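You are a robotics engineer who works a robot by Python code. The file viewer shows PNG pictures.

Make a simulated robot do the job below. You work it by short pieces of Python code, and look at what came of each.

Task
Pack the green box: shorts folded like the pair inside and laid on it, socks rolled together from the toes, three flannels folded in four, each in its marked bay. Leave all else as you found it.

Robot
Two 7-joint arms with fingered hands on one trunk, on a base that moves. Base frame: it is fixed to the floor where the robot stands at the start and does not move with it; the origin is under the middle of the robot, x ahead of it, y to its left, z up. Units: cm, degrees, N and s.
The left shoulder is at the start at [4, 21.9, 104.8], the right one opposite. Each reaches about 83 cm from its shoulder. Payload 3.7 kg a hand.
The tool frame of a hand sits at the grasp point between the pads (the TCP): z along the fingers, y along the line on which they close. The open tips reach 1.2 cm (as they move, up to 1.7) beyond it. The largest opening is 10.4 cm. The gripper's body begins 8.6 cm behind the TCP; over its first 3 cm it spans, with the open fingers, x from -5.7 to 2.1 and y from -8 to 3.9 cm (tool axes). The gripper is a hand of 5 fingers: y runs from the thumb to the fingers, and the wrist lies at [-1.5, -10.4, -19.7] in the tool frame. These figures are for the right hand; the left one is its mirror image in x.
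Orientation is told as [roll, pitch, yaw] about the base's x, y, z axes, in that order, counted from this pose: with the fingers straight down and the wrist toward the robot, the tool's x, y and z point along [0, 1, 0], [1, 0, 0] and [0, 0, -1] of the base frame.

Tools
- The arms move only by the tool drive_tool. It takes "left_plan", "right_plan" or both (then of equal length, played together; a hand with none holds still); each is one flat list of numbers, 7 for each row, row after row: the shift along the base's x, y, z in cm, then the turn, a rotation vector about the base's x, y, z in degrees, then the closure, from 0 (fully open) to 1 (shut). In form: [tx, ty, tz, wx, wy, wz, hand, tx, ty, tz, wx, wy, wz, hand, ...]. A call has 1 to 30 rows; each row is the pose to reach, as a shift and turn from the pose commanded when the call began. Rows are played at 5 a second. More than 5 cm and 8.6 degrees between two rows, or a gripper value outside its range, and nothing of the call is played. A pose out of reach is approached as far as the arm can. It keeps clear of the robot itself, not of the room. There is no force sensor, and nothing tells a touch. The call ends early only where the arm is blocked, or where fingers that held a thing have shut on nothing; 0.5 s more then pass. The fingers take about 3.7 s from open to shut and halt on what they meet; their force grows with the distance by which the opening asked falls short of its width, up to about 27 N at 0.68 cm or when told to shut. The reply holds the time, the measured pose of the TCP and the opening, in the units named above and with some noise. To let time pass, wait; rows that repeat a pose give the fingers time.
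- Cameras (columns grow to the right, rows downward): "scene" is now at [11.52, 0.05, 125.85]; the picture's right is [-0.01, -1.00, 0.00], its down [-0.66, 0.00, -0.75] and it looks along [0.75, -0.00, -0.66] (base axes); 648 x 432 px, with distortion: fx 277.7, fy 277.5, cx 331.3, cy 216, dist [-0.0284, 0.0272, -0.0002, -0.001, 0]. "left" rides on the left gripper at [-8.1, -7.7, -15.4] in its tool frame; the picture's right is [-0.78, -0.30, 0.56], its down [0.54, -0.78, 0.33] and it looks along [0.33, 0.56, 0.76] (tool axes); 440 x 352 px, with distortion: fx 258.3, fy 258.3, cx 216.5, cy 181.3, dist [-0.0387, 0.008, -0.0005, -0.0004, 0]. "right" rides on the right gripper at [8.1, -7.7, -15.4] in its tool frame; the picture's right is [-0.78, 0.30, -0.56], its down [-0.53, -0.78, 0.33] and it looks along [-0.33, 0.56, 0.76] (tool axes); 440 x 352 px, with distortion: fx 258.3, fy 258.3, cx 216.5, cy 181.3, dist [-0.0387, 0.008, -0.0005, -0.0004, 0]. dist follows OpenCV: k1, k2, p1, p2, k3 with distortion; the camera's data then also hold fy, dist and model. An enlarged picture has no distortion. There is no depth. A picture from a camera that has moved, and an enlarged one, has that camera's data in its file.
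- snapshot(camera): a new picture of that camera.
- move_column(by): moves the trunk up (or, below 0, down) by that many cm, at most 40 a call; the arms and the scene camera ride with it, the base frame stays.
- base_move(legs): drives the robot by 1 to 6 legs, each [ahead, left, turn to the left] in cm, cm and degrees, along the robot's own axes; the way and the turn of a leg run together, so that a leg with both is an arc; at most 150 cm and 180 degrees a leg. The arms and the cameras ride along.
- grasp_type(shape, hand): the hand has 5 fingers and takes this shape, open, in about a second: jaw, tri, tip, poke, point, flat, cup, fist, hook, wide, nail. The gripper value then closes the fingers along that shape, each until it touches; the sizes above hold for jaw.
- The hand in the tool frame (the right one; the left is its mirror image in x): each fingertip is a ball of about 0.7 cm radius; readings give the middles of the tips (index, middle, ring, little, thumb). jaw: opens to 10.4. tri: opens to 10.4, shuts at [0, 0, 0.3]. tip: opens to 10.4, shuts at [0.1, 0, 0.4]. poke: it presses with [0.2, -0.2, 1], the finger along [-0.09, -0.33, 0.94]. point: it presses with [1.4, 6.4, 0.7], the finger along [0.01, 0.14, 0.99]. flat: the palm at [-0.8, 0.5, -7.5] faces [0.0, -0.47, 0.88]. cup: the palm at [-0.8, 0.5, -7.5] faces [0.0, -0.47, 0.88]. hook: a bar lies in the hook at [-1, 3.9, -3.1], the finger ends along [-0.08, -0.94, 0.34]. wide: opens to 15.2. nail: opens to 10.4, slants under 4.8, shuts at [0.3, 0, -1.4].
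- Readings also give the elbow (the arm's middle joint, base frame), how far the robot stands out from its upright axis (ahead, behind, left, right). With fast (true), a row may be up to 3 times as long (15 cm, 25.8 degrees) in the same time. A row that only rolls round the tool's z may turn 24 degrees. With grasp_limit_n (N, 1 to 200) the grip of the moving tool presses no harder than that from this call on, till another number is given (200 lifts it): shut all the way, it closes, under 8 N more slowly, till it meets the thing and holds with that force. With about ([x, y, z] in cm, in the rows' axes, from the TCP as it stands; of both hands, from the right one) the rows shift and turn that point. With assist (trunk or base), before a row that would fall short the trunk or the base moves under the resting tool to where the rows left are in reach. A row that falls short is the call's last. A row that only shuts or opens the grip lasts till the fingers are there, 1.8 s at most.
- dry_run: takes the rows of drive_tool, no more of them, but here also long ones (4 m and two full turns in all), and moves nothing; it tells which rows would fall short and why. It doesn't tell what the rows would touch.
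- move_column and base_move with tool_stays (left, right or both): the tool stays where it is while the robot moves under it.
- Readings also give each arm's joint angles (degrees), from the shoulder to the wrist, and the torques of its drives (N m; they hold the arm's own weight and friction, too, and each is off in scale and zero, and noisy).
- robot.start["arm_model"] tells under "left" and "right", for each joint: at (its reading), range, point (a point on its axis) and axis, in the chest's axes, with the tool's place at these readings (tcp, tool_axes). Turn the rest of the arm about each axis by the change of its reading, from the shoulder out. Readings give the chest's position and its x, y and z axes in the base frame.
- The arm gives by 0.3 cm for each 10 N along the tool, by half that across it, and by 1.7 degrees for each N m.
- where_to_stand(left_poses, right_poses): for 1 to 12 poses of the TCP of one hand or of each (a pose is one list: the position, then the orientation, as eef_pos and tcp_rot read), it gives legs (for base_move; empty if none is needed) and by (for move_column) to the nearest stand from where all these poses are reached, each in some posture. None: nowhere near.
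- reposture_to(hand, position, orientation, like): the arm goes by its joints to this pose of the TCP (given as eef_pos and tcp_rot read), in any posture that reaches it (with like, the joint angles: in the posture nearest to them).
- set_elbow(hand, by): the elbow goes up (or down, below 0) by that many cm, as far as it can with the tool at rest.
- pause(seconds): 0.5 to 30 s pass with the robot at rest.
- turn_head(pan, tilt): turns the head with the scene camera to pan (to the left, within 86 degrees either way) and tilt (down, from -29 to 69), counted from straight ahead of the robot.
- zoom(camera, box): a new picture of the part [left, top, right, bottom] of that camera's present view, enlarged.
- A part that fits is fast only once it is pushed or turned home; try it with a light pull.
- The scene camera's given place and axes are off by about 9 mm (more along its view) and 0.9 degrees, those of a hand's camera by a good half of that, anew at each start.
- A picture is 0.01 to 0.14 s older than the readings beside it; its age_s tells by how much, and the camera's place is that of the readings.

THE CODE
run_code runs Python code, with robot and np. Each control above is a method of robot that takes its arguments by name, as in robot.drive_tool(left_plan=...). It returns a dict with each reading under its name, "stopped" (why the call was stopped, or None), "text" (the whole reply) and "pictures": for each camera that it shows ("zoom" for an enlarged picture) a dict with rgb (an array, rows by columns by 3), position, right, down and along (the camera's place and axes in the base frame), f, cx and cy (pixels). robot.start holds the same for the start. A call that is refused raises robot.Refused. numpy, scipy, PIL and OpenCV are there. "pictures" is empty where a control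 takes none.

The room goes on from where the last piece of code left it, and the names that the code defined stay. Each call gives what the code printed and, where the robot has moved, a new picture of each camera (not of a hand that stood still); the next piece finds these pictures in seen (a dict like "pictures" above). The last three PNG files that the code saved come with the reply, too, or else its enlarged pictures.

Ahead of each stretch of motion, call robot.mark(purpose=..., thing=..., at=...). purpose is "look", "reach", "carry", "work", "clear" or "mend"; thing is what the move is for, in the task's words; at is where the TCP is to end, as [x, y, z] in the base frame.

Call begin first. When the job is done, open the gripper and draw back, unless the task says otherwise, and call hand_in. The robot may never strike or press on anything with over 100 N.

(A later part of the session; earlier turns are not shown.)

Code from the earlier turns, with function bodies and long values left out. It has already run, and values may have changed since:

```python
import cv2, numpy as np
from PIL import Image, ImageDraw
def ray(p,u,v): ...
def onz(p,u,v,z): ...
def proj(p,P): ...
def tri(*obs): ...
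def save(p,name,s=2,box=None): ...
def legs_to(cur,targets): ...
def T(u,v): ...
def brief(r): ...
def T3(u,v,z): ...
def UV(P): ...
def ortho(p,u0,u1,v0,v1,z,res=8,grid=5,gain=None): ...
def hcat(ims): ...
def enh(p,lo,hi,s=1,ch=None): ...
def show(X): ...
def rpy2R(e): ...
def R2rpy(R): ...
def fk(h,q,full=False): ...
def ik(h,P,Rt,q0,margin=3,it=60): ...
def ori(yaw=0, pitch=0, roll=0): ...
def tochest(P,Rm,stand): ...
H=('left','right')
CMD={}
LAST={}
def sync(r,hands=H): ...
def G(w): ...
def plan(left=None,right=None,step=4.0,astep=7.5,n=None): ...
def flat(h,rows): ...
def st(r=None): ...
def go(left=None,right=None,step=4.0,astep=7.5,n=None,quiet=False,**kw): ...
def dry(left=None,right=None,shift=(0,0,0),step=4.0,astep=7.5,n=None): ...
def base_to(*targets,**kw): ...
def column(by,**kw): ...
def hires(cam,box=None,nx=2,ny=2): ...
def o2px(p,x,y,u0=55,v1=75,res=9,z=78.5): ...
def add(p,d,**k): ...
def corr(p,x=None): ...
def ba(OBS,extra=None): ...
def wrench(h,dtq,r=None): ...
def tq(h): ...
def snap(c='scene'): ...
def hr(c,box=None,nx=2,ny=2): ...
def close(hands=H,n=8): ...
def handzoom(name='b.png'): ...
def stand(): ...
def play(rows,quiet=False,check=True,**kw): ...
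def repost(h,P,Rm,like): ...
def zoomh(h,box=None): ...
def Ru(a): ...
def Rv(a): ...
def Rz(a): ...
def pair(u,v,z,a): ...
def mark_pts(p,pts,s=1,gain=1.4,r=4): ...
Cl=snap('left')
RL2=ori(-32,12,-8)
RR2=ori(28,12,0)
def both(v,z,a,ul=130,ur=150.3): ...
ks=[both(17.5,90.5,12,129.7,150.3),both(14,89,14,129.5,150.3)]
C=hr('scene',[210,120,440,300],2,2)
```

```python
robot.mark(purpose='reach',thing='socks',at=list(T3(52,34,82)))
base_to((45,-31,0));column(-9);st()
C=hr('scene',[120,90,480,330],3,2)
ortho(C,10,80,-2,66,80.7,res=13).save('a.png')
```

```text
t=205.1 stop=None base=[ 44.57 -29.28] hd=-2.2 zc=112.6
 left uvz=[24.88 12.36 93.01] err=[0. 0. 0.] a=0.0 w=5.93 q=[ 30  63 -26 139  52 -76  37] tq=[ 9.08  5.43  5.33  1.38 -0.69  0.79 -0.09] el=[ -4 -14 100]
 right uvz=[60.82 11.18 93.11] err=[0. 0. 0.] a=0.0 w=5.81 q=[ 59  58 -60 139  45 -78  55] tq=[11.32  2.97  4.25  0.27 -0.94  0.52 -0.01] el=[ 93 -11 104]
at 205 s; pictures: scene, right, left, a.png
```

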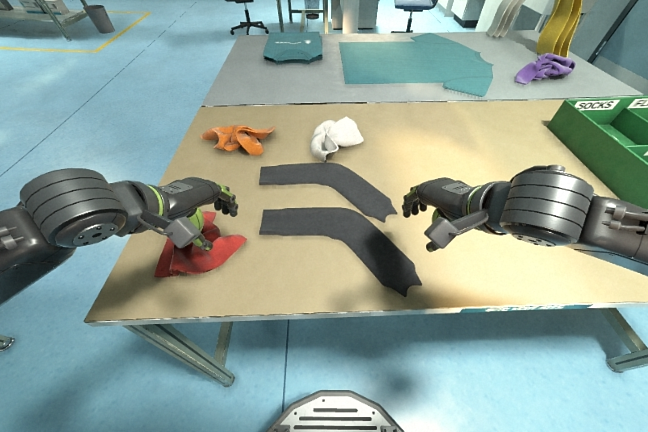

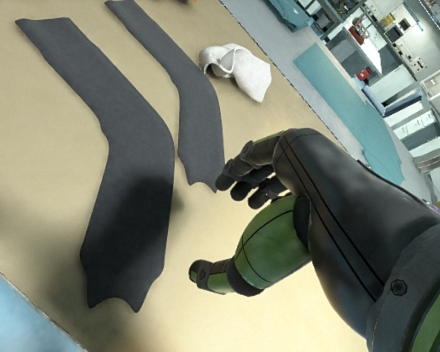

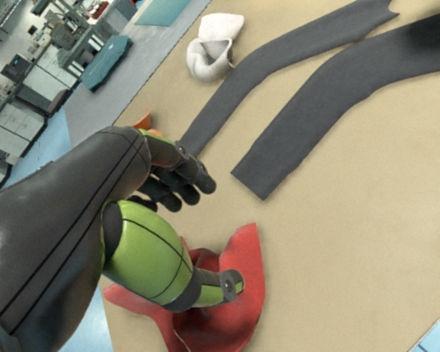

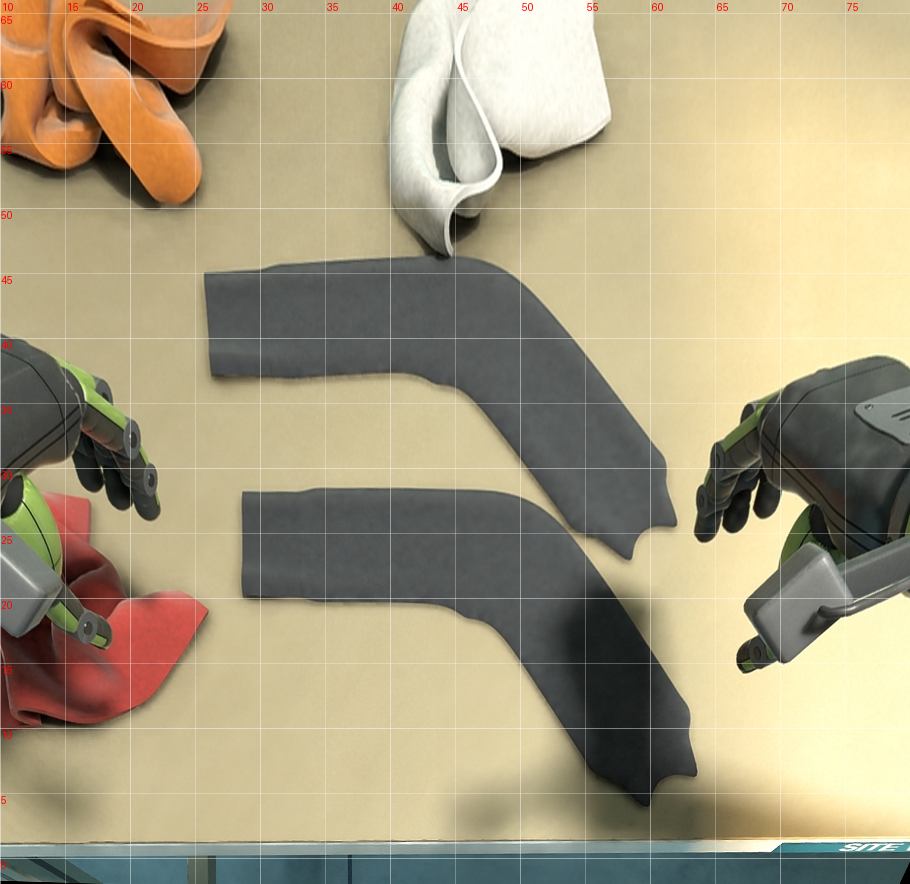

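```python
def press(hands,want=0.4,maxit=3):
    # after a descent: set each hand's aim so that it stands 'want' cm short (light press)
    for it in range(maxit):
        k={};need=False
        for h in hands:
            e=LAST[h+'_eef_pos'][2]-CMD[h][0][2];P=CMD[h][0].copy()
            if e<0.15: P[2]-=0.45;need=True
            elif abs(e-want)>0.17: P[2]+=e-want;need=True
            k[h]=[(P,None,None)]
        if not need:break
        go(**k,quiet=True)
    print('press',{h:(LAST[h+'_eef_pos'][2],round(LAST[h+'_eef_pos'][2]-CMD[h][0][2],2)) for h in hands})
pl=np.array([32,41.2]);pr=np.array([55.6,30.2])
go([(T3(*pl,85),ori(-12,1),G(4)),(T3(*pl,81.35),None,None)],[(T3(*pr,85),ori(-38,1),G(4)),(T3(*pr,81.05),None,None)],step=[4,1.3],astep=8.3)
press(H)
handzoom('a.png')
ok=close(H,7);print(ok)
handzoom('b.png')
```

```text
t=207.9 stop=None base=[ 44.57 -29.28] hd=-2.2 zc=112.8
 left uvz=[32.08 41.27 81.98] err=[0.08 0.07 0.63] a=0.4 w=4.06 q=[ 61  14 -44  52  36 -60  15] tq=[14.61 -0.7   1.83  1.99  0.01  0.02 -0.16] el=[17  4 99]
 right uvz=[55.57 30.27 81.6 ] err=[-0.03  0.07  0.55] a=0.3 w=4.06 q=[ 62  12 -67  75  20 -96  86] tq=[13.06 -0.61  1.7   0.2   0.39  0.12 -0.09] el=[72  2 98]
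press {'left': (82.02, np.float64(0.44)), 'right': (81.61, np.float64(0.37))}
t=215.0 stop=None base=[ 44.56 -29.28] hd=-2.2 zc=112.6
 left uvz=[32.02 41.36 81.94] err=[0.02 0.16 0.36] a=0.6 w=0.70 q=[ 61  15 -44  52  36 -60  15] tq=[15.88 -0.15  2.28  3.23  0.08 -0.11 -0.06] el=[17  4 99]
 right uvz=[55.53 30.27 81.48] err=[-0.07  0.07  0.24] a=0.3 w=0.66 q=[ 62  12 -68  75  21 -96  87] tq=[15.56  0.58  2.69  0.61 -0.11 -0.16 -0.01] el=[73  2 99]
True
at 216 s; pictures: scene, right, left, a.png, b.png
```

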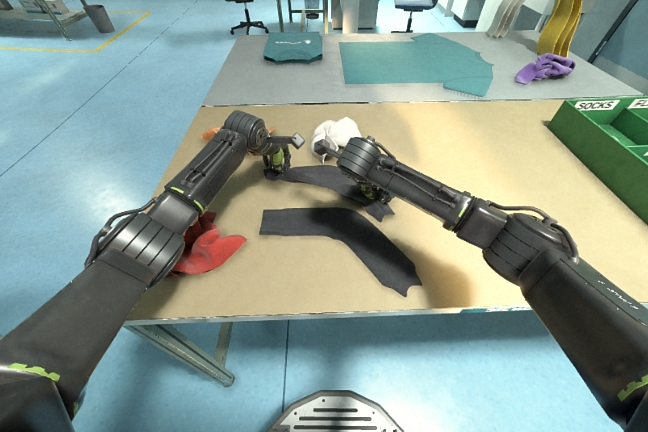

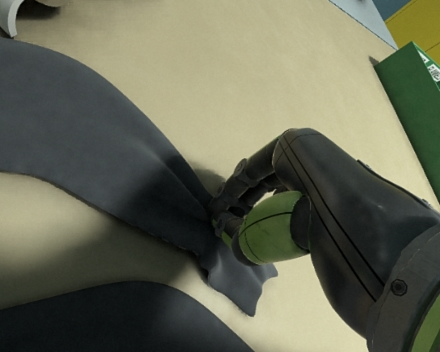

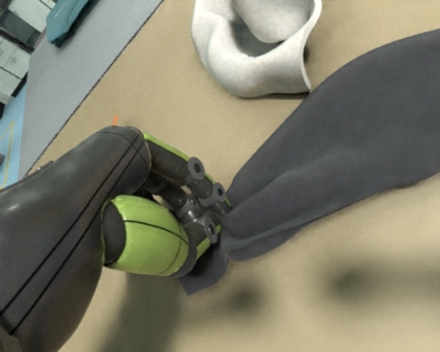

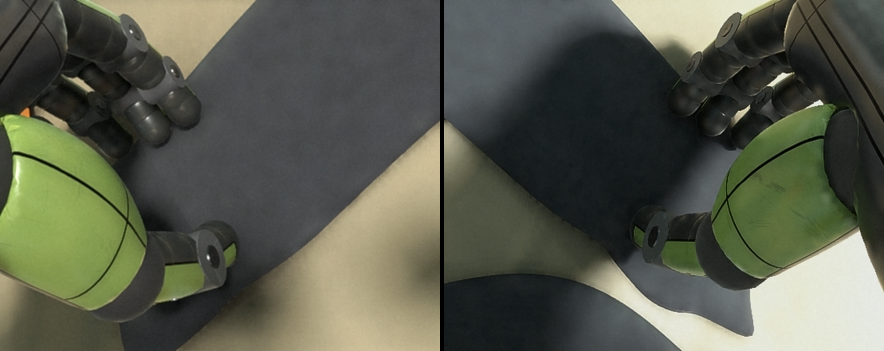

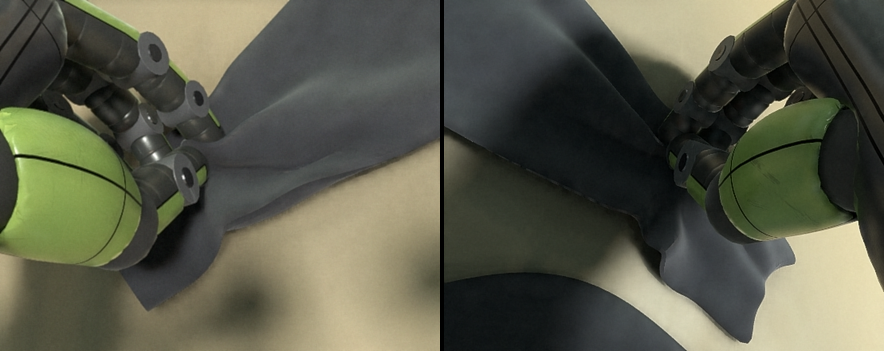

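```python
robot.mark(purpose='carry',thing='socks',at=list(T3(57.5,11.5,82.3)))
ql=np.array([34.6,23.85]);qr=np.array([57.5,11.5])
go([(T3(*(pl+[0,-1]),86.8),None,None),(T3(*(ql+[0,2.5]),86.8),ori(-15,1),None)],[(T3(*(pr+[0,-1]),86.5),None,None),(T3(*(qr+[0,2.5]),86.5),ori(-41,1),None)],step=[2,3])
C=hr('scene',[200,150,480,330],2,2);Image.fromarray(np.clip(C['rgb']*1.4,0,255).astype(np.uint8)).save('a.png')
```

```text
t=219.1 stop=None base=[ 44.56 -29.27] hd=-2.2 zc=112.7
 left uvz=[34.52 26.26 86.77] err=[-0.08 -0.09 -0.03] a=0.2 w=0.35 q=[ 49  29 -45 102  34 -84  34] tq=[16.01  0.93  5.58  4.22 -0.4   0.61 -0.05] el=[10 -2 95]
 right uvz=[57.43 14.02 86.39] err=[-0.07  0.02 -0.11] a=0.2 w=0.51 q=[  74   28  -86  118   44 -115  120] tq=[15.96  0.9   4.91  0.78 -0.73 -0.45  0.  ] el=[ 81   2 105]
at 220 s; pictures: scene, right, left, a.png
```

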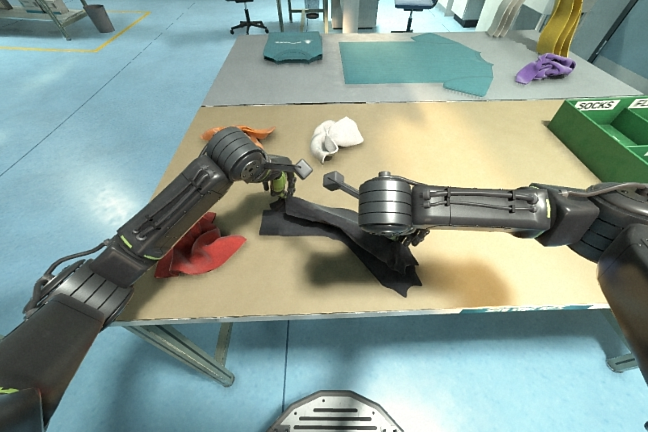

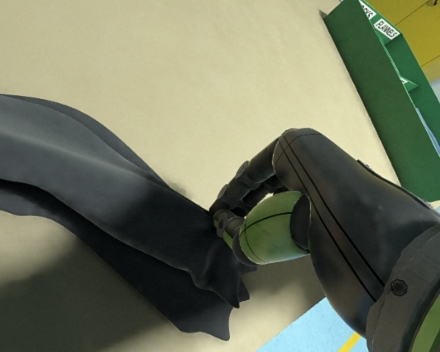

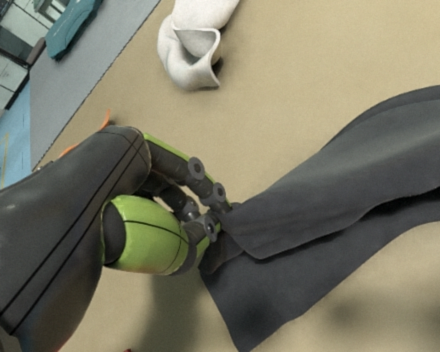

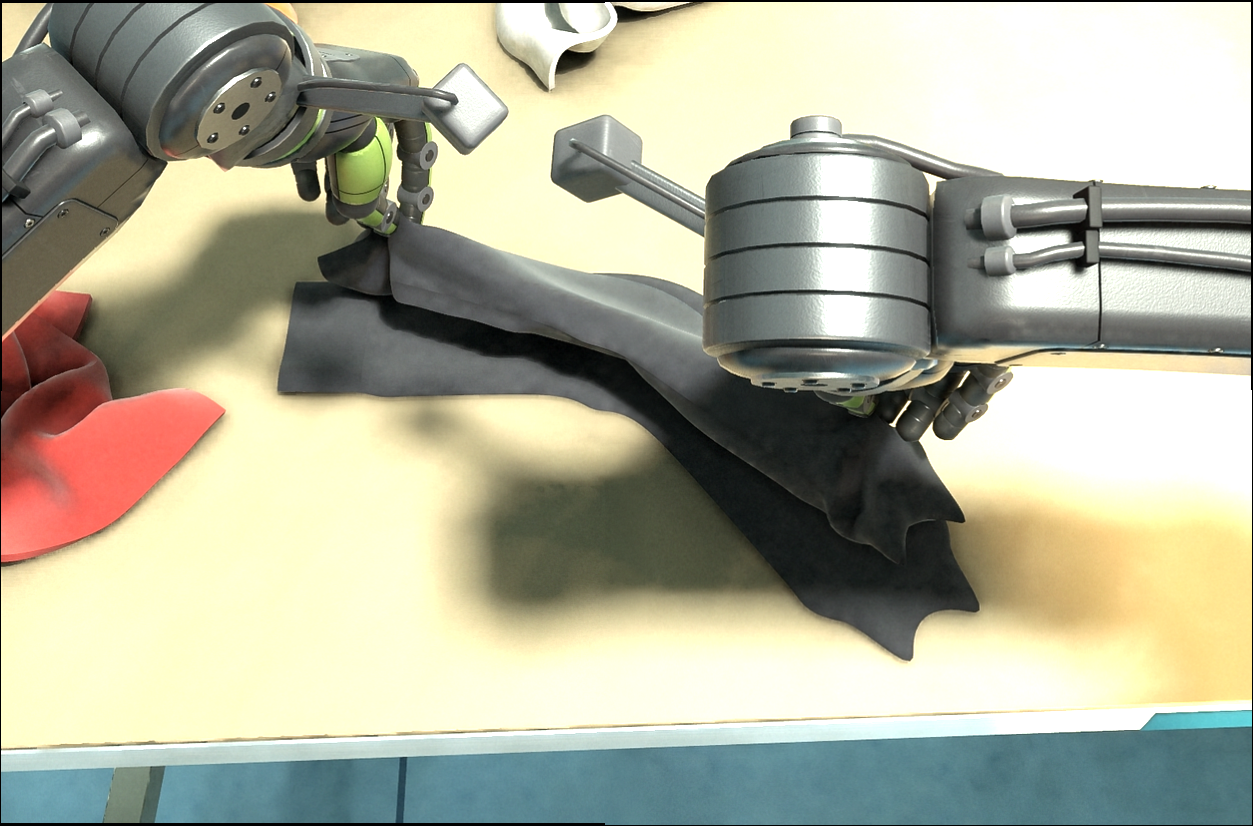

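```python
go([(T3(*(ql+[0,0.8]),84),None,None),(T3(*ql,82.45),None,None),(None,None,G(5.5))],[(T3(*(qr+[0,0.8]),83.7),ori(-38,2),None),(T3(*qr,82.05),None,None),(None,None,G(5.5))],step=1.5,n=[0,0,10])
robot.mark(purpose='clear',thing='socks',at=list(T3(68,12,92)))
go([(T3(*ql,87),None,None),(T3(24,20,95),ori(-15,3),None)],[(T3(*qr,86),ori(-35,3),None),(T3(69,12,92),ori(10,5),None)],step=3.5)
C=hr('scene',[200,150,480,330],2,2);Image.fromarray(np.clip(C['rgb']*1.4,0,255).astype(np.uint8)).save('a.png')
ortho(C,20,75,-2,40,81,res=16,gain=(0,160)).save('b.png')
```

```text
t=228.3 stop=None base=[ 44.56 -29.27] hd=-2.2 zc=112.6
 left uvz=[34.55 23.8  82.37] err=[-0.05 -0.05 -0.08] a=0.2 w=5.34 q=[ 42  31 -47 106  29 -80  37] tq=[14.99  1.14  5.44  4.01 -0.56  0.6  -0.06] el=[ 9 -4 93]
 right uvz=[57.51 11.53 81.91] err=[ 0.01  0.03 -0.14] a=0.4 w=5.38 q=[  77   28 -100  122   42 -108  129] tq=[15.12  1.55  4.29  0.8  -0.82 -0.44  0.  ] el=[ 81   2 106]
t=231.2 stop=None base=[ 44.56 -29.27] hd=-2.2 zc=112.7
 left uvz=[24.02 19.99 94.96] err=[ 0.02 -0.01 -0.04] a=0.1 w=5.38 q=[ 46  49 -31 121  51 -90  33] tq=[13.25  3.76  5.53  2.02 -0.52  0.68 -0.07] el=[ 0 -7 99]
 right uvz=[68.96 11.92 91.9 ] err=[-0.04 -0.08 -0.1 ] a=0.1 w=5.62 q=[ 100   73 -106  136   50  -60   63] tq=[ 9.89 -1.36  4.93 -0.66 -0.89  0.27 -0.01] el=[ 97 -16 114]
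at 231 s; pictures: scene, right, left, a.png, b.png
```

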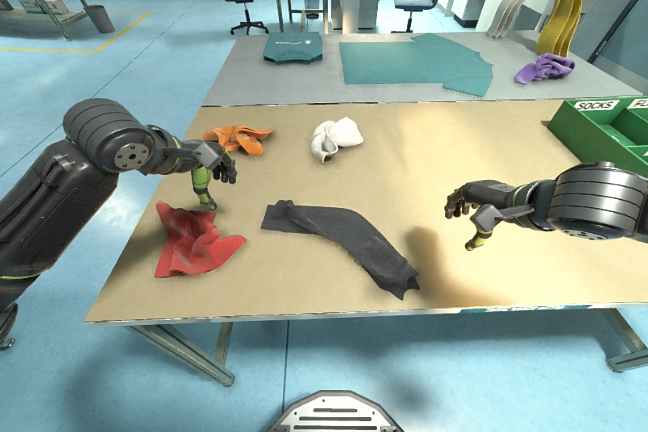

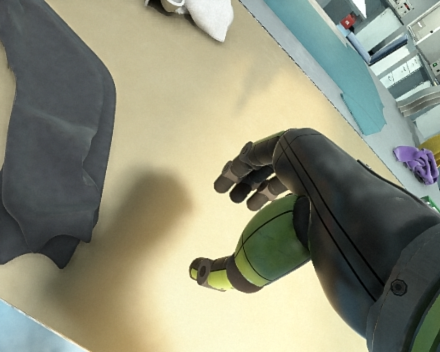

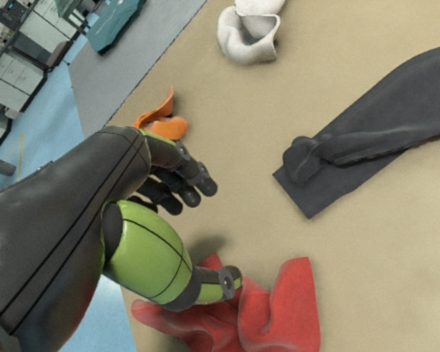

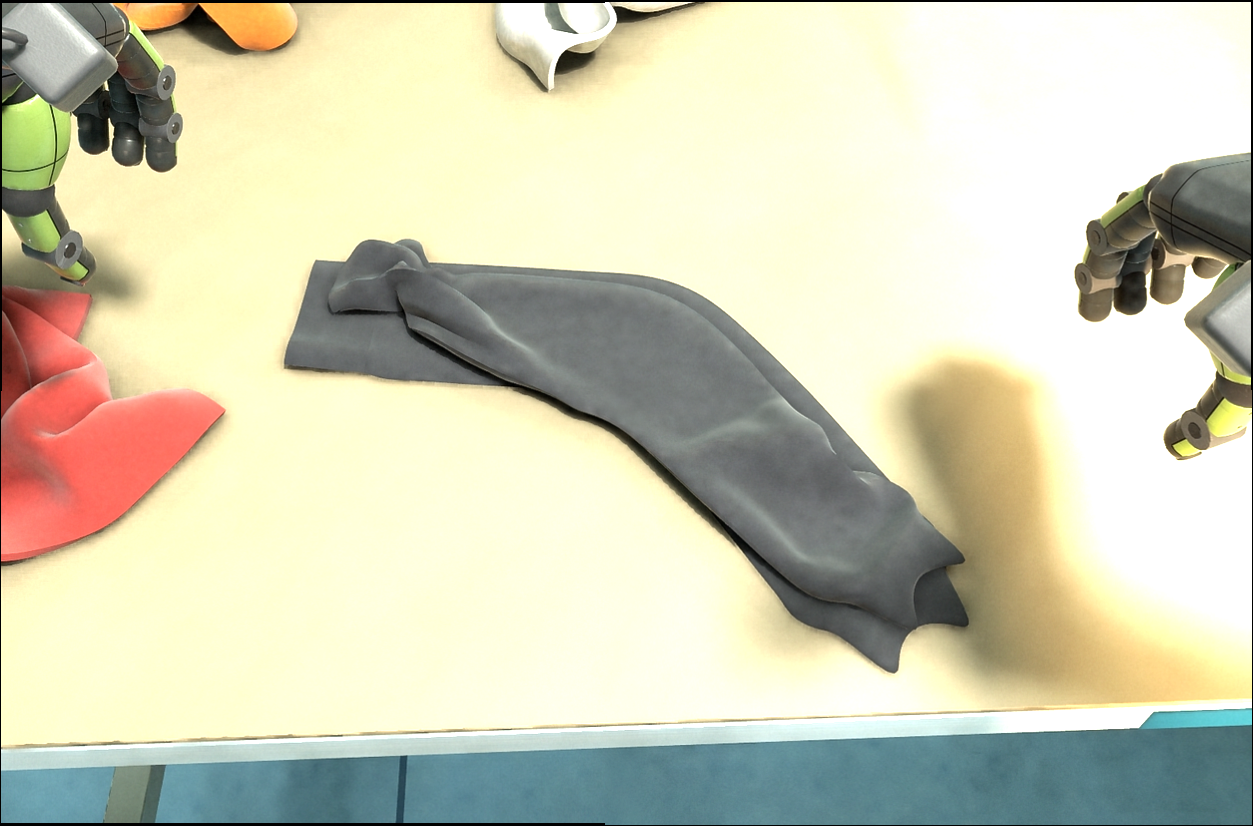

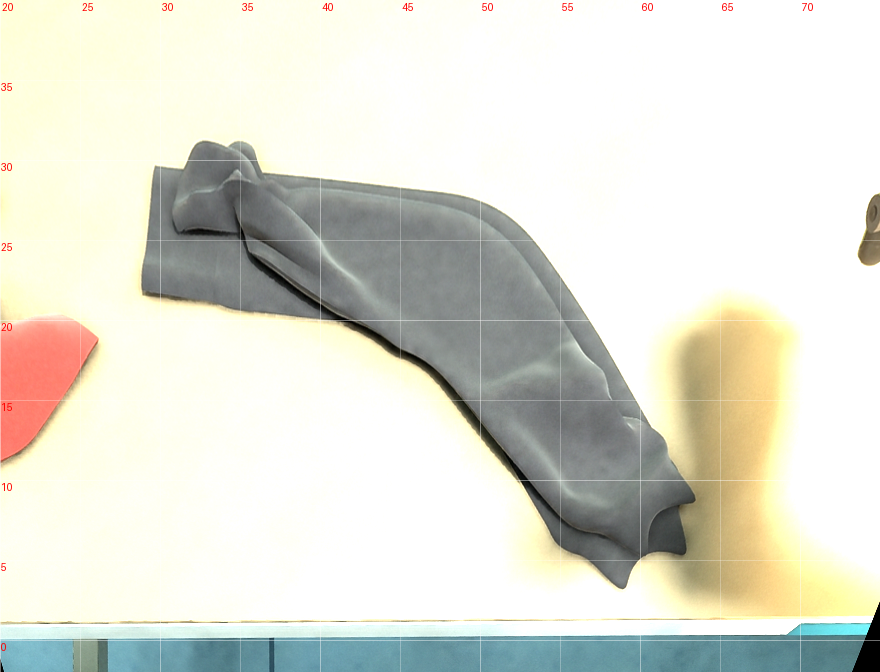

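```python
Cz=hr('scene',[250,185,330,245],1,1);Clz=hr('left',[260,100,400,230],1,1);Crz=hr('right',[0,130,150,290],1,1)
hcat([enh(Cz,20,130,1.2),enh(Clz,20,130,1.4)]).save('a.png');enh(Crz,20,130,2).save('b.png')
```

```text
at 231 s; pictures: a.png, b.png
```

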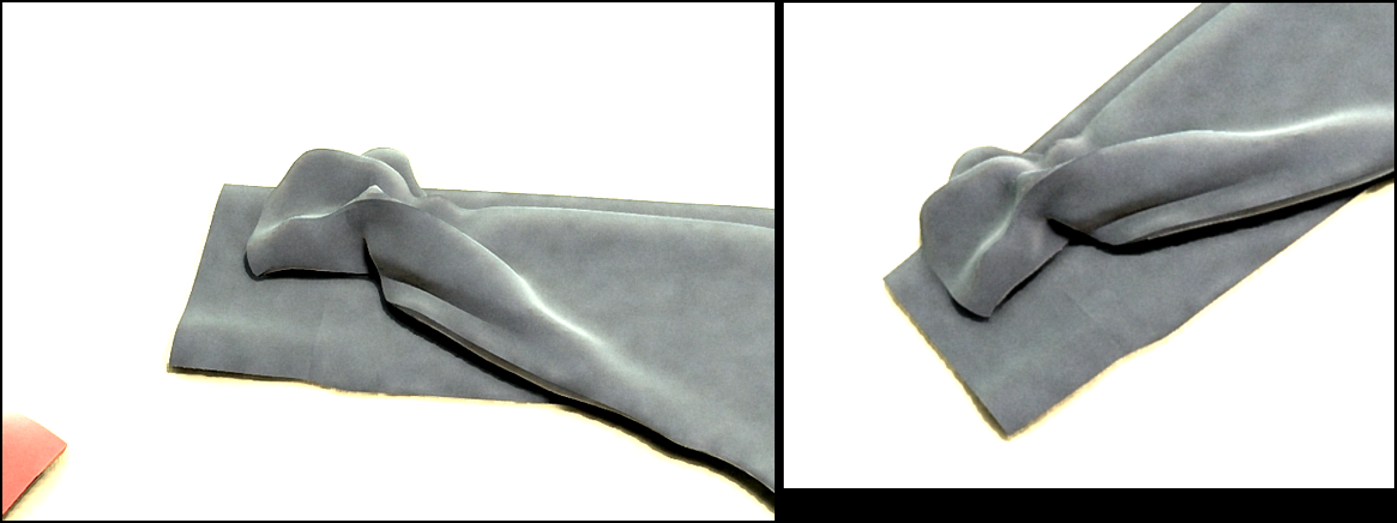

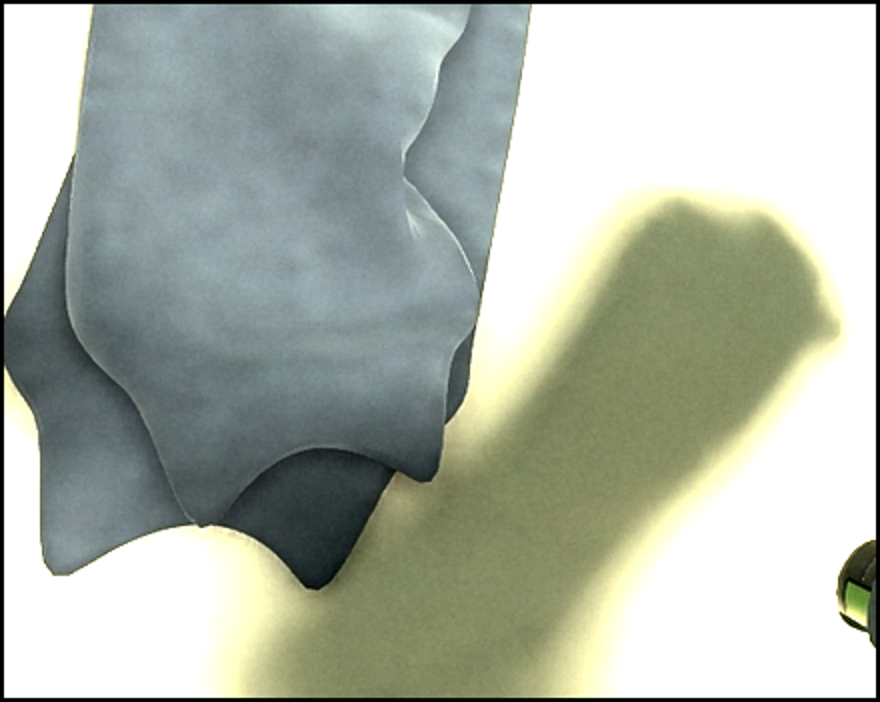

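```python
def best_ik(h,P,Rm,stand_,q0=None):
    q0=q0 if q0 is not None else [65,40,-65,100,45,-80,40]
    return ik(h,*tochest(P,Rm,stand_),q0,margin=2,it=150)
for sd in [(45,-38,0,112),(35,-38,0,112),(30,-36,0,118),(38,-38,0,120)]:
    out=[]
    for P,Rm in [(T3(59.5,7,81.6),ori(33,15)),(T3(55,14,84),ori(33,-35)),(T3(55,14,84),ori(33,-55)),(T3(48,22,84),ori(70,-45)),(T3(40,24,84),ori(90,20)),(T3(32,24,84),ori(90,-45))]:
        q,e=best_ik('right',P,Rm,sd);out.append('%.1f(j6 %d,j4 %d)'%(e,q[5],q[3]))
    print(sd,out)
```

```text
(45, -38, 0, 112) ['0.0(j6 -43,j4 123)', '0.0(j6 -94,j4 67)', '0.0(j6 -104,j4 26)', '2.7(j6 -87,j4 18)', '0.5(j6 -72,j4 7)', '8.5(j6 -73,j4 25)']
(35, -38, 0, 112) ['0.0(j6 -26,j4 118)', '0.0(j6 -93,j4 72)', '0.0(j6 -105,j4 42)', '0.5(j6 -88,j4 7)', '0.0(j6 -80,j4 14)', '6.8(j6 -82,j4 20)']
(30, -36, 0, 118) ['0.0(j6 -11,j4 111)', '0.0(j6 -86,j4 75)', '0.0(j6 -100,j4 48)', '0.0(j6 -87,j4 30)', '0.0(j6 -79,j4 18)', '2.6(j6 -78,j4 4)']
(38, -38, 0, 120) ['0.0(j6 -23,j4 111)', '0.0(j6 -84,j4 66)', '0.0(j6 -95,j4 25)', '4.5(j6 -79,j4 12)', '2.2(j6 -71,j4 11)', '10.7(j6 -74,j4 19)']
at 231 s; pictures: none, as the robot has not moved
```

```python
robot.mark(purpose='reach',thing='socks',at=list(T3(58.8,8.2,82)))
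base_to((38,-35,0))
dv=np.array([-0.55,0.835]);p0=np.array([58.8,8.2])
go(None,[(T3(*p0,85.5),ori(33,3),G(4.1)),(T3(*p0,81.3),None,None)],step=[4,1.4])
press(['right'],0.35)
z0=CMD['right'][0][2]
robot.mark(purpose='work',thing='socks',at=list(T3(*(p0+10.5*dv),84)))
go(None,[(T3(*(p0+2.0*dv),z0),None,1.0),(None,None,1.0)],n=[8,2])
Crz=hr('right',[60,100,330,340],1,1);enh(Crz,10,150,1.6).save('a.png')
```

```text
t=234.6 stop=None base=[ 38.13 -34.88] hd=0.5 zc=112.7
 left uvz=[15.53 13.25 94.97] err=[ 0.   -0.03  0.05] a=0.0 w=5.38 q=[ 46  49 -31 121  51 -90  33] tq=[12.56  3.1   5.59  1.92 -0.54  0.74 -0.1 ] el=[ -7 -14  99]
 right uvz=[58.75  8.25 81.65] err=[-0.05  0.05  0.35] a=0.4 w=4.25 q=[  89   67 -114  122   46  -35   44] tq=[ 9.59 -0.08  3.62  0.46 -0.17  0.29 -0.03] el=[ 89 -17 112]
press {'right': (81.65, np.float64(0.35))}
t=237.1 stop=None base=[ 38.13 -34.88] hd=0.5 zc=112.7
 left uvz=[15.55 13.27 94.94] err=[ 0.02 -0.01  0.02] a=0.0 w=5.38 q=[ 46  49 -31 121  51 -90  33] tq=[13.41  3.89  5.72  2.02 -0.48  0.71 -0.06] el=[ -7 -14  99]
 right uvz=[57.64  9.92 81.71] err=[-0.06  0.05  0.41] a=0.6 w=0.90 q=[  88   63 -113  119   48  -35   45] tq=[ 9.74  0.22  2.99 -0.38 -0.24 -0.05 -0.09] el=[ 88 -15 112]
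at 237 s; pictures: scene, right, left, a.png
```

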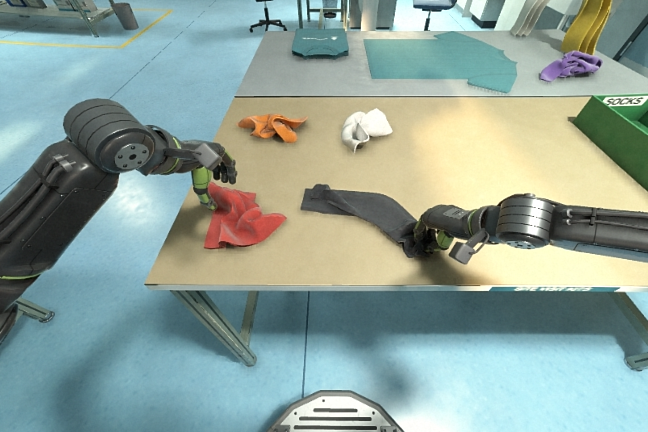

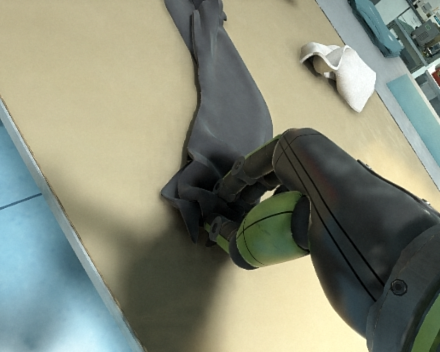

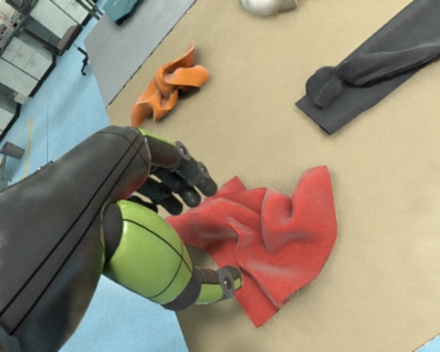

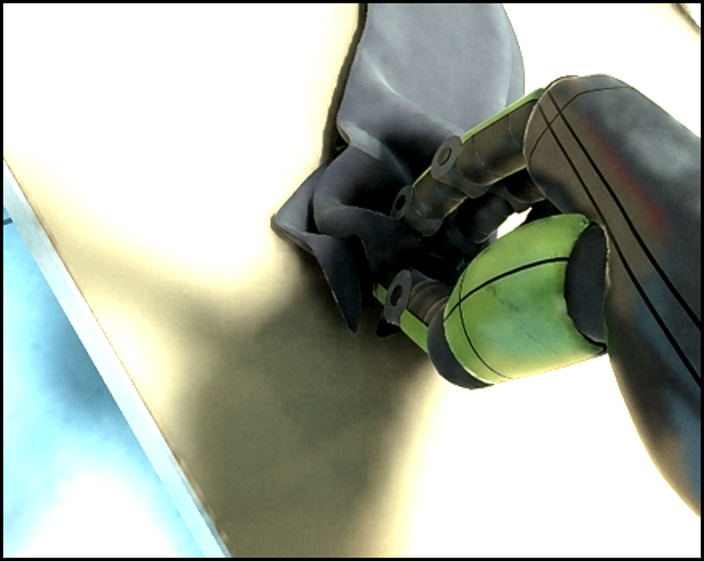

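```python
p1=p0+2.0*dv
go(None,[(T3(*(p1+0.8*dv),84.5),ori(33,-8),None),(T3(*(p1+4*dv),86.3),ori(33,-28),None),(T3(*(p1+8*dv),84.3),ori(33,-48),None)],step=1.5,astep=7)
Crz=hr('right',[60,100,330,340],1,1);Cz=hr('scene',[350,180,470,280],1,1);hcat([enh(Crz,10,150,1.4),enh(Cz,10,150,1.4)]).save('a.png')
```

```text
t=240.5 stop=None base=[ 38.13 -34.88] hd=0.5 zc=112.7
 left uvz=[15.46 13.31 94.92] err=[-0.07  0.03  0.  ] a=0.0 w=5.38 q=[ 46  49 -30 121  51 -90  33] tq=[12.94  3.68  5.76  2.19 -0.48  0.71 -0.03] el=[ -7 -14  99]
 right uvz=[53.33 16.71 84.28] err=[ 0.03  0.16 -0.02] a=0.3 w=0.43 q=[  93   15 -113   56  106  -84    5] tq=[22.33  0.72  3.82 -2.41 -0.06 -0.22 -0.04] el=[ 66   0 113]
at 241 s; pictures: scene, right, a.png
```

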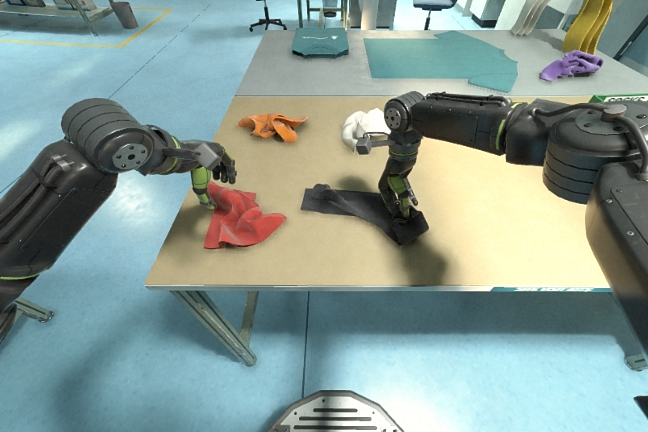

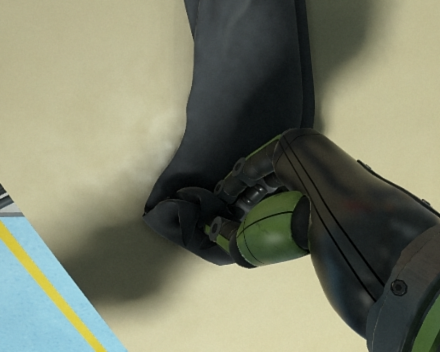

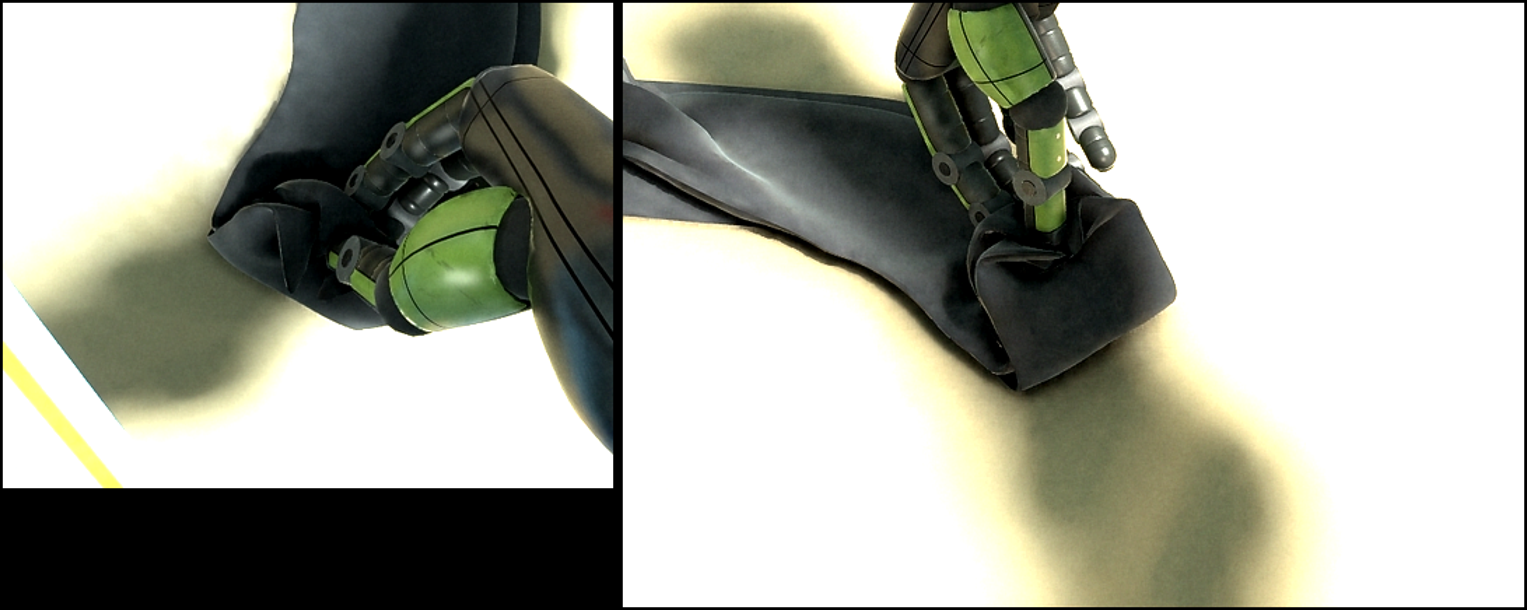

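```python
Rm=CMD['right'][1];P=T3(*(p1+8.3*dv),83.1)
go(None,[(P,None,None),(P-1.2*Rm[:,1],None,G(2.6)),(P-1.2*Rm[:,1]-4*Rm[:,2],None,None),(T3(58,15,92),ori(33,-10),G(5))],step=[1.5,1,1.5,3],n=[0,6,0,0])
def lookz(box_s,u0,u1,v0,v1,z,h='right',box_h=[20,60,330,340],gain=(10,150),res=20):
    global Cz,Chz
    Cz=hr('scene',box_s,1,1);Chz=hr(h,box_h,2,1);hcat([enh(Chz,*gain,1.2),enh(Cz,*gain,1.3)]).save('a.png')
    hcat([ortho(Cz,u0,u1,v0,v1,z,res=res,gain=gain),ortho(Chz,u0,u1,v0,v1,z,res=res,gain=gain)]).save('b.png')
lookz([330,170,450,270],38,68,3,33,82.5)
```

```text
t=244.6 stop=None base=[ 38.13 -34.88] hd=0.5 zc=112.7
 left uvz=[15.57 13.3  94.95] err=[0.04 0.02 0.03] a=0.0 w=5.38 q=[ 46  49 -30 121  51 -90  33] tq=[12.96  4.19  5.72  2.29 -0.48  0.7  -0.04] el=[ -7 -14  99]
 right uvz=[58.11 15.06 91.96] err=[ 0.11  0.06 -0.04] a=0.2 w=4.95 q=[ 106   52 -110  104   89  -55   20] tq=[16.96 -1.55  5.55 -1.4  -0.17  0.42 -0.02] el=[ 84 -10 118]
at 245 s; pictures: scene, right, a.png, b.png
```

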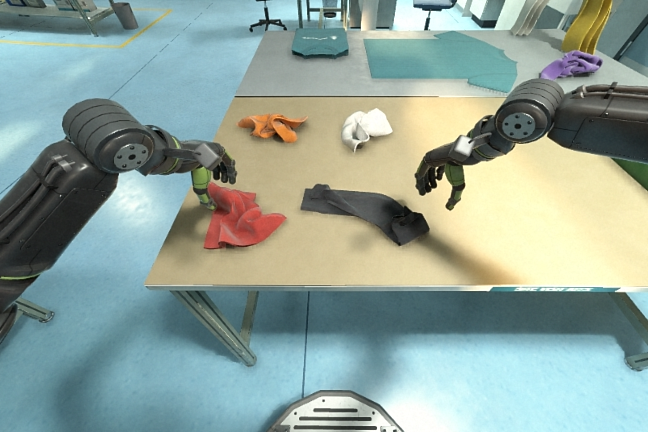

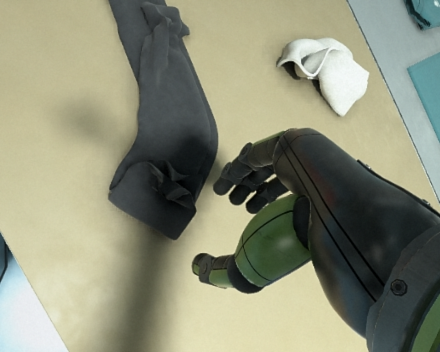

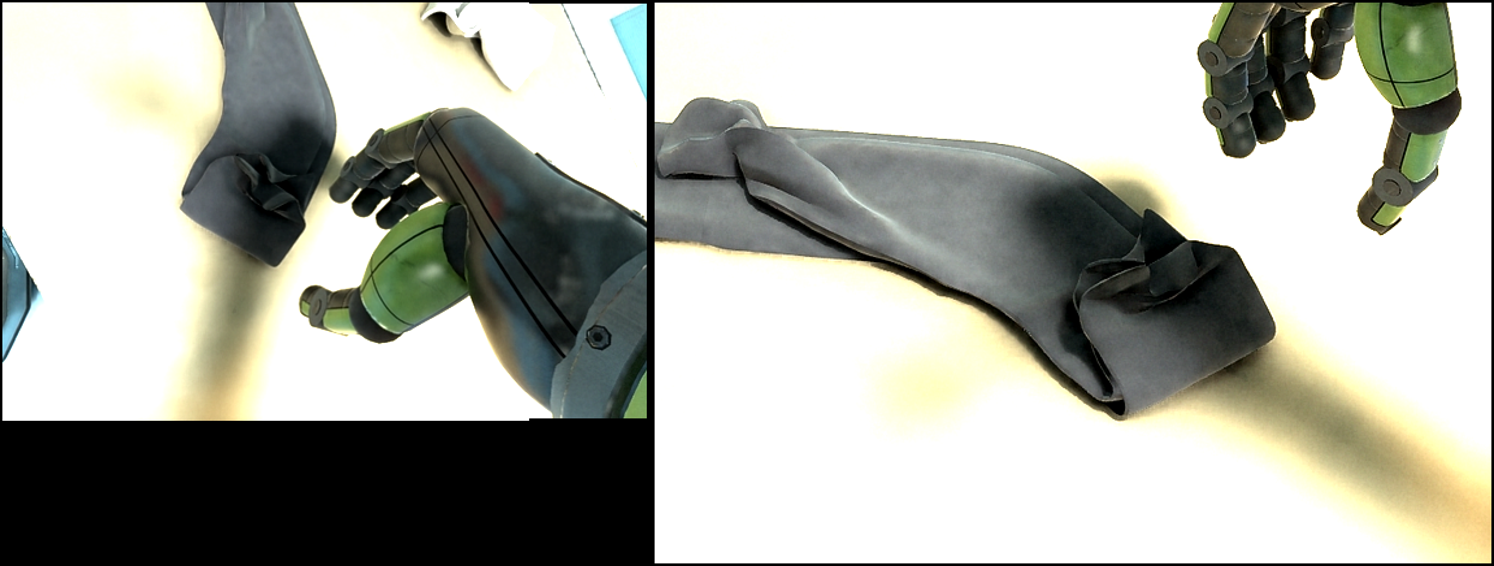

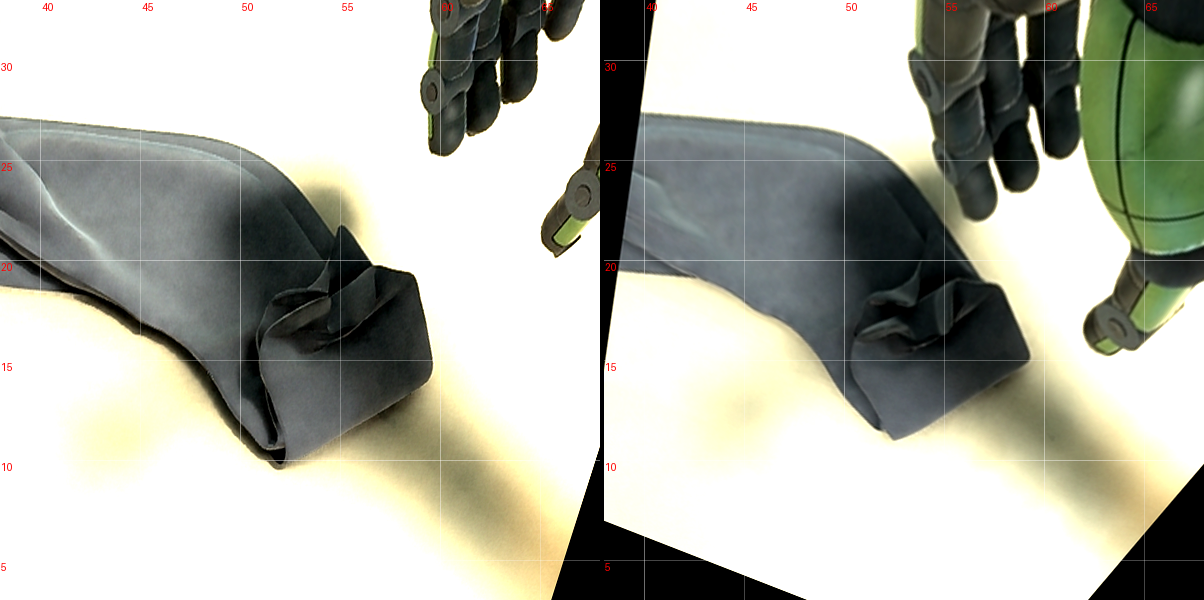

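```python
def dvec(yaw): a=np.radians(yaw);return np.array([-np.sin(a),np.cos(a)])
p0=np.array([54.3,14.15]);dv=dvec(31)
go(None,[(T3(*(p0-0.5*dv),85.5),ori(31,12),G(3.6)),(T3(*p0,81.55),None,None)],step=[4,1.4])
go(None,[(T3(*(p0+1.2*dv),81.6),None,1.0),(None,None,1.0)],n=[7,2])
p1=p0+1.2*dv
if LAST['right_gripper_width']>0.3:
    go(None,[(T3(*(p1+0.8*dv),84.3),ori(33,-3),None),(T3(*(p1+3.6*dv),86.3),ori(37,-27),None),(T3(*(p1+6.8*dvec(36)),85),ori(42,-48),None)],step=1.5,astep=7.5)
lookz([330,160,450,260],38,68,3,33,82.5)
```

```text
t=246.3 stop=None base=[ 38.13 -34.88] hd=0.5 zc=112.7
 left uvz=[15.58 13.24 95.  ] err=[ 0.05 -0.04  0.08] a=0.1 w=5.38 q=[ 46  49 -31 121  51 -90  33] tq=[13.28  3.28  5.34  1.89 -0.58  0.78 -0.09] el=[ -7 -14  99]
 right uvz=[54.38 14.14 82.04] err=[ 0.08 -0.01  0.49] a=0.2 w=3.51 q=[  82   58 -108  115   31  -33   60] tq=[10.12  0.3   2.33 -0.38 -0.12  0.08 -0.06] el=[ 86 -13 110]
t=248.3 stop=None base=[ 38.13 -34.88] hd=0.5 zc=112.7
 left uvz=[15.56 13.29 94.96] err=[0.03 0.01 0.04] a=0.0 w=5.38 q=[ 46  49 -31 121  51 -90  33] tq=[13.53  3.38  5.43  2.04 -0.5   0.72 -0.06] el=[ -7 -14  99]
 right uvz=[53.72 15.16 81.91] err=[ 0.04 -0.01  0.31] a=0.3 w=1.36 q=[  82   56 -108  113   32  -33   60] tq=[11.98  0.6   3.63 -0.43 -0.19  0.07 -0.04] el=[ 85 -12 110]
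t=251.9 stop=None base=[ 38.13 -34.88] hd=0.5 zc=112.7
 left uvz=[15.46 13.33 94.92] err=[-0.07  0.05  0.  ] a=0.0 w=5.38 q=[ 46  49 -30 121  51 -90  33] tq=[13.26  3.89  5.55  2.11 -0.46  0.75 -0.02] el=[ -7 -14  99]
 right uvz=[49.78 20.87 85.02] err=[0.1  0.19 0.02] a=0.1 w=0.59 q=[  89   -2 -114   28  108  -89  -15] tq=[23.22 -0.19  2.22 -2.94 -0.14 -0.24 -0.02] el=[ 57   1 111]
at 252 s; pictures: scene, right, a.png, b.png
```

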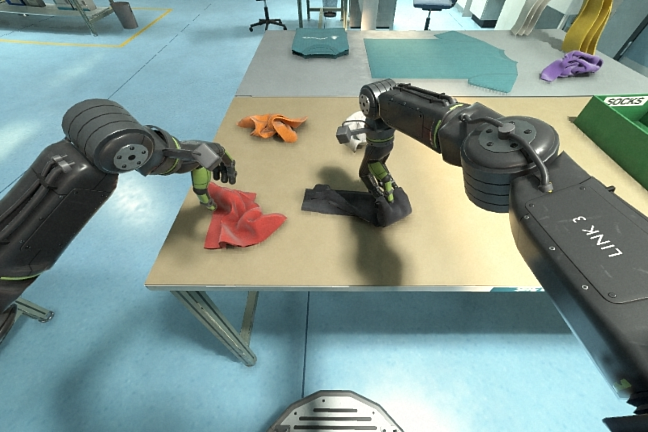

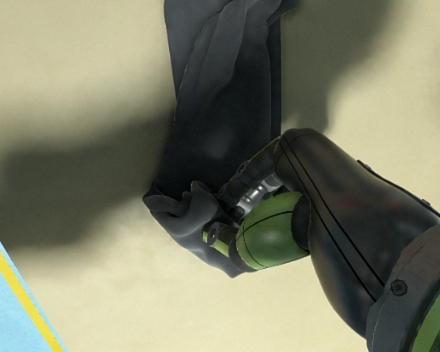

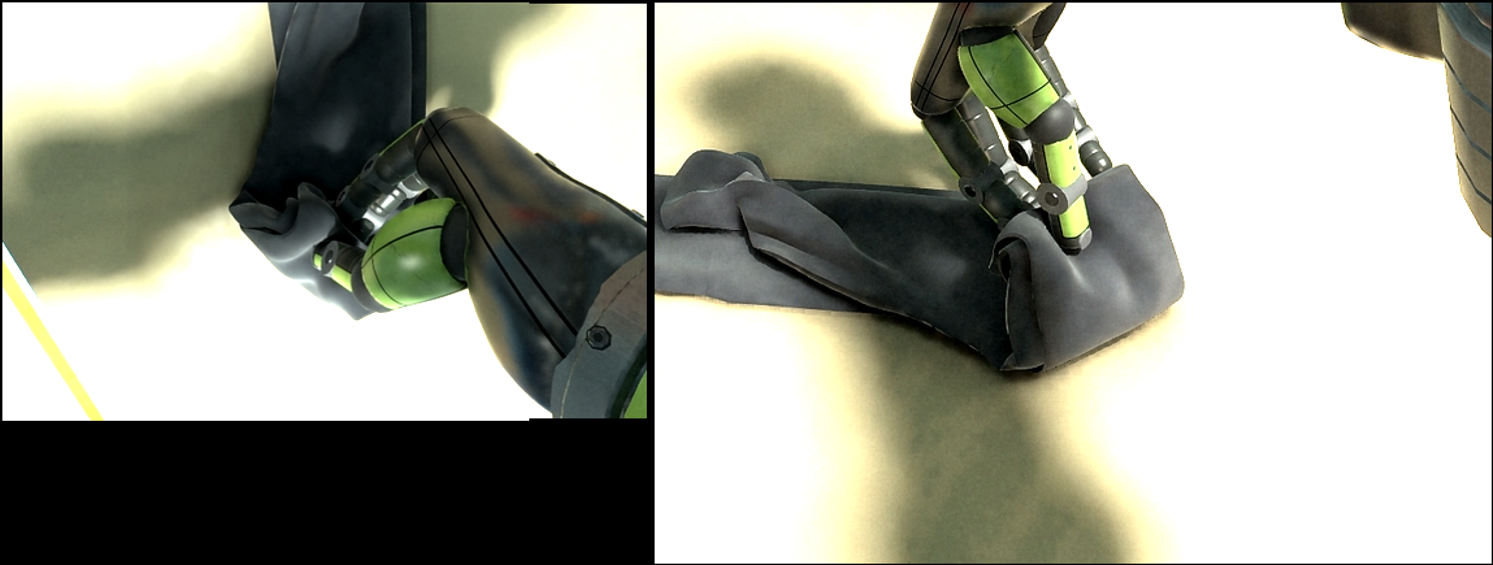

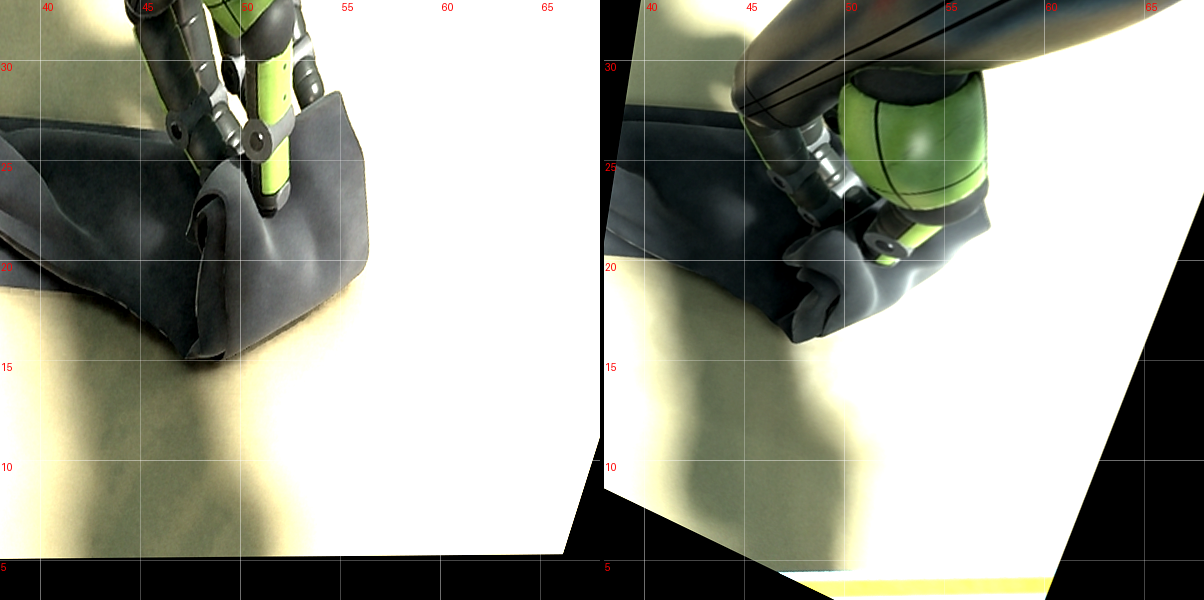

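```python
Rm=ori(52,-46);P=T3(48.6,21.6,83.7)
go(None,[(P,Rm,None),(P-1.1*Rm[:,1],None,G(2.8)),(P-1.1*Rm[:,1]-3*Rm[:,2],ori(52,-40),None),(T3(52,20,92),ori(62,0),G(5))],step=[1.5,1,1.5,3],n=[0,6,0,0])
lookz([310,160,430,260],33,63,8,38,82.5)
```

```text
t=256.0 stop=None base=[ 38.13 -34.88] hd=0.5 zc=112.7
 left uvz=[15.57 13.33 94.92] err=[0.04 0.05 0.  ] a=0.0 w=5.38 q=[ 46  49 -30 121  51 -90  33] tq=[12.92  4.2   5.57  2.36 -0.53  0.71 -0.05] el=[ -7 -14  99]
 right uvz=[52.07 20.09 91.98] err=[ 0.07  0.09 -0.02] a=0.2 w=4.88 q=[ 86  44 -86  87 101 -56 -23] tq=[19.44  1.2   6.03 -0.25  0.16  0.68  0.04] el=[ 81  -7 111]
at 256 s; pictures: scene, right, a.png, b.png
```

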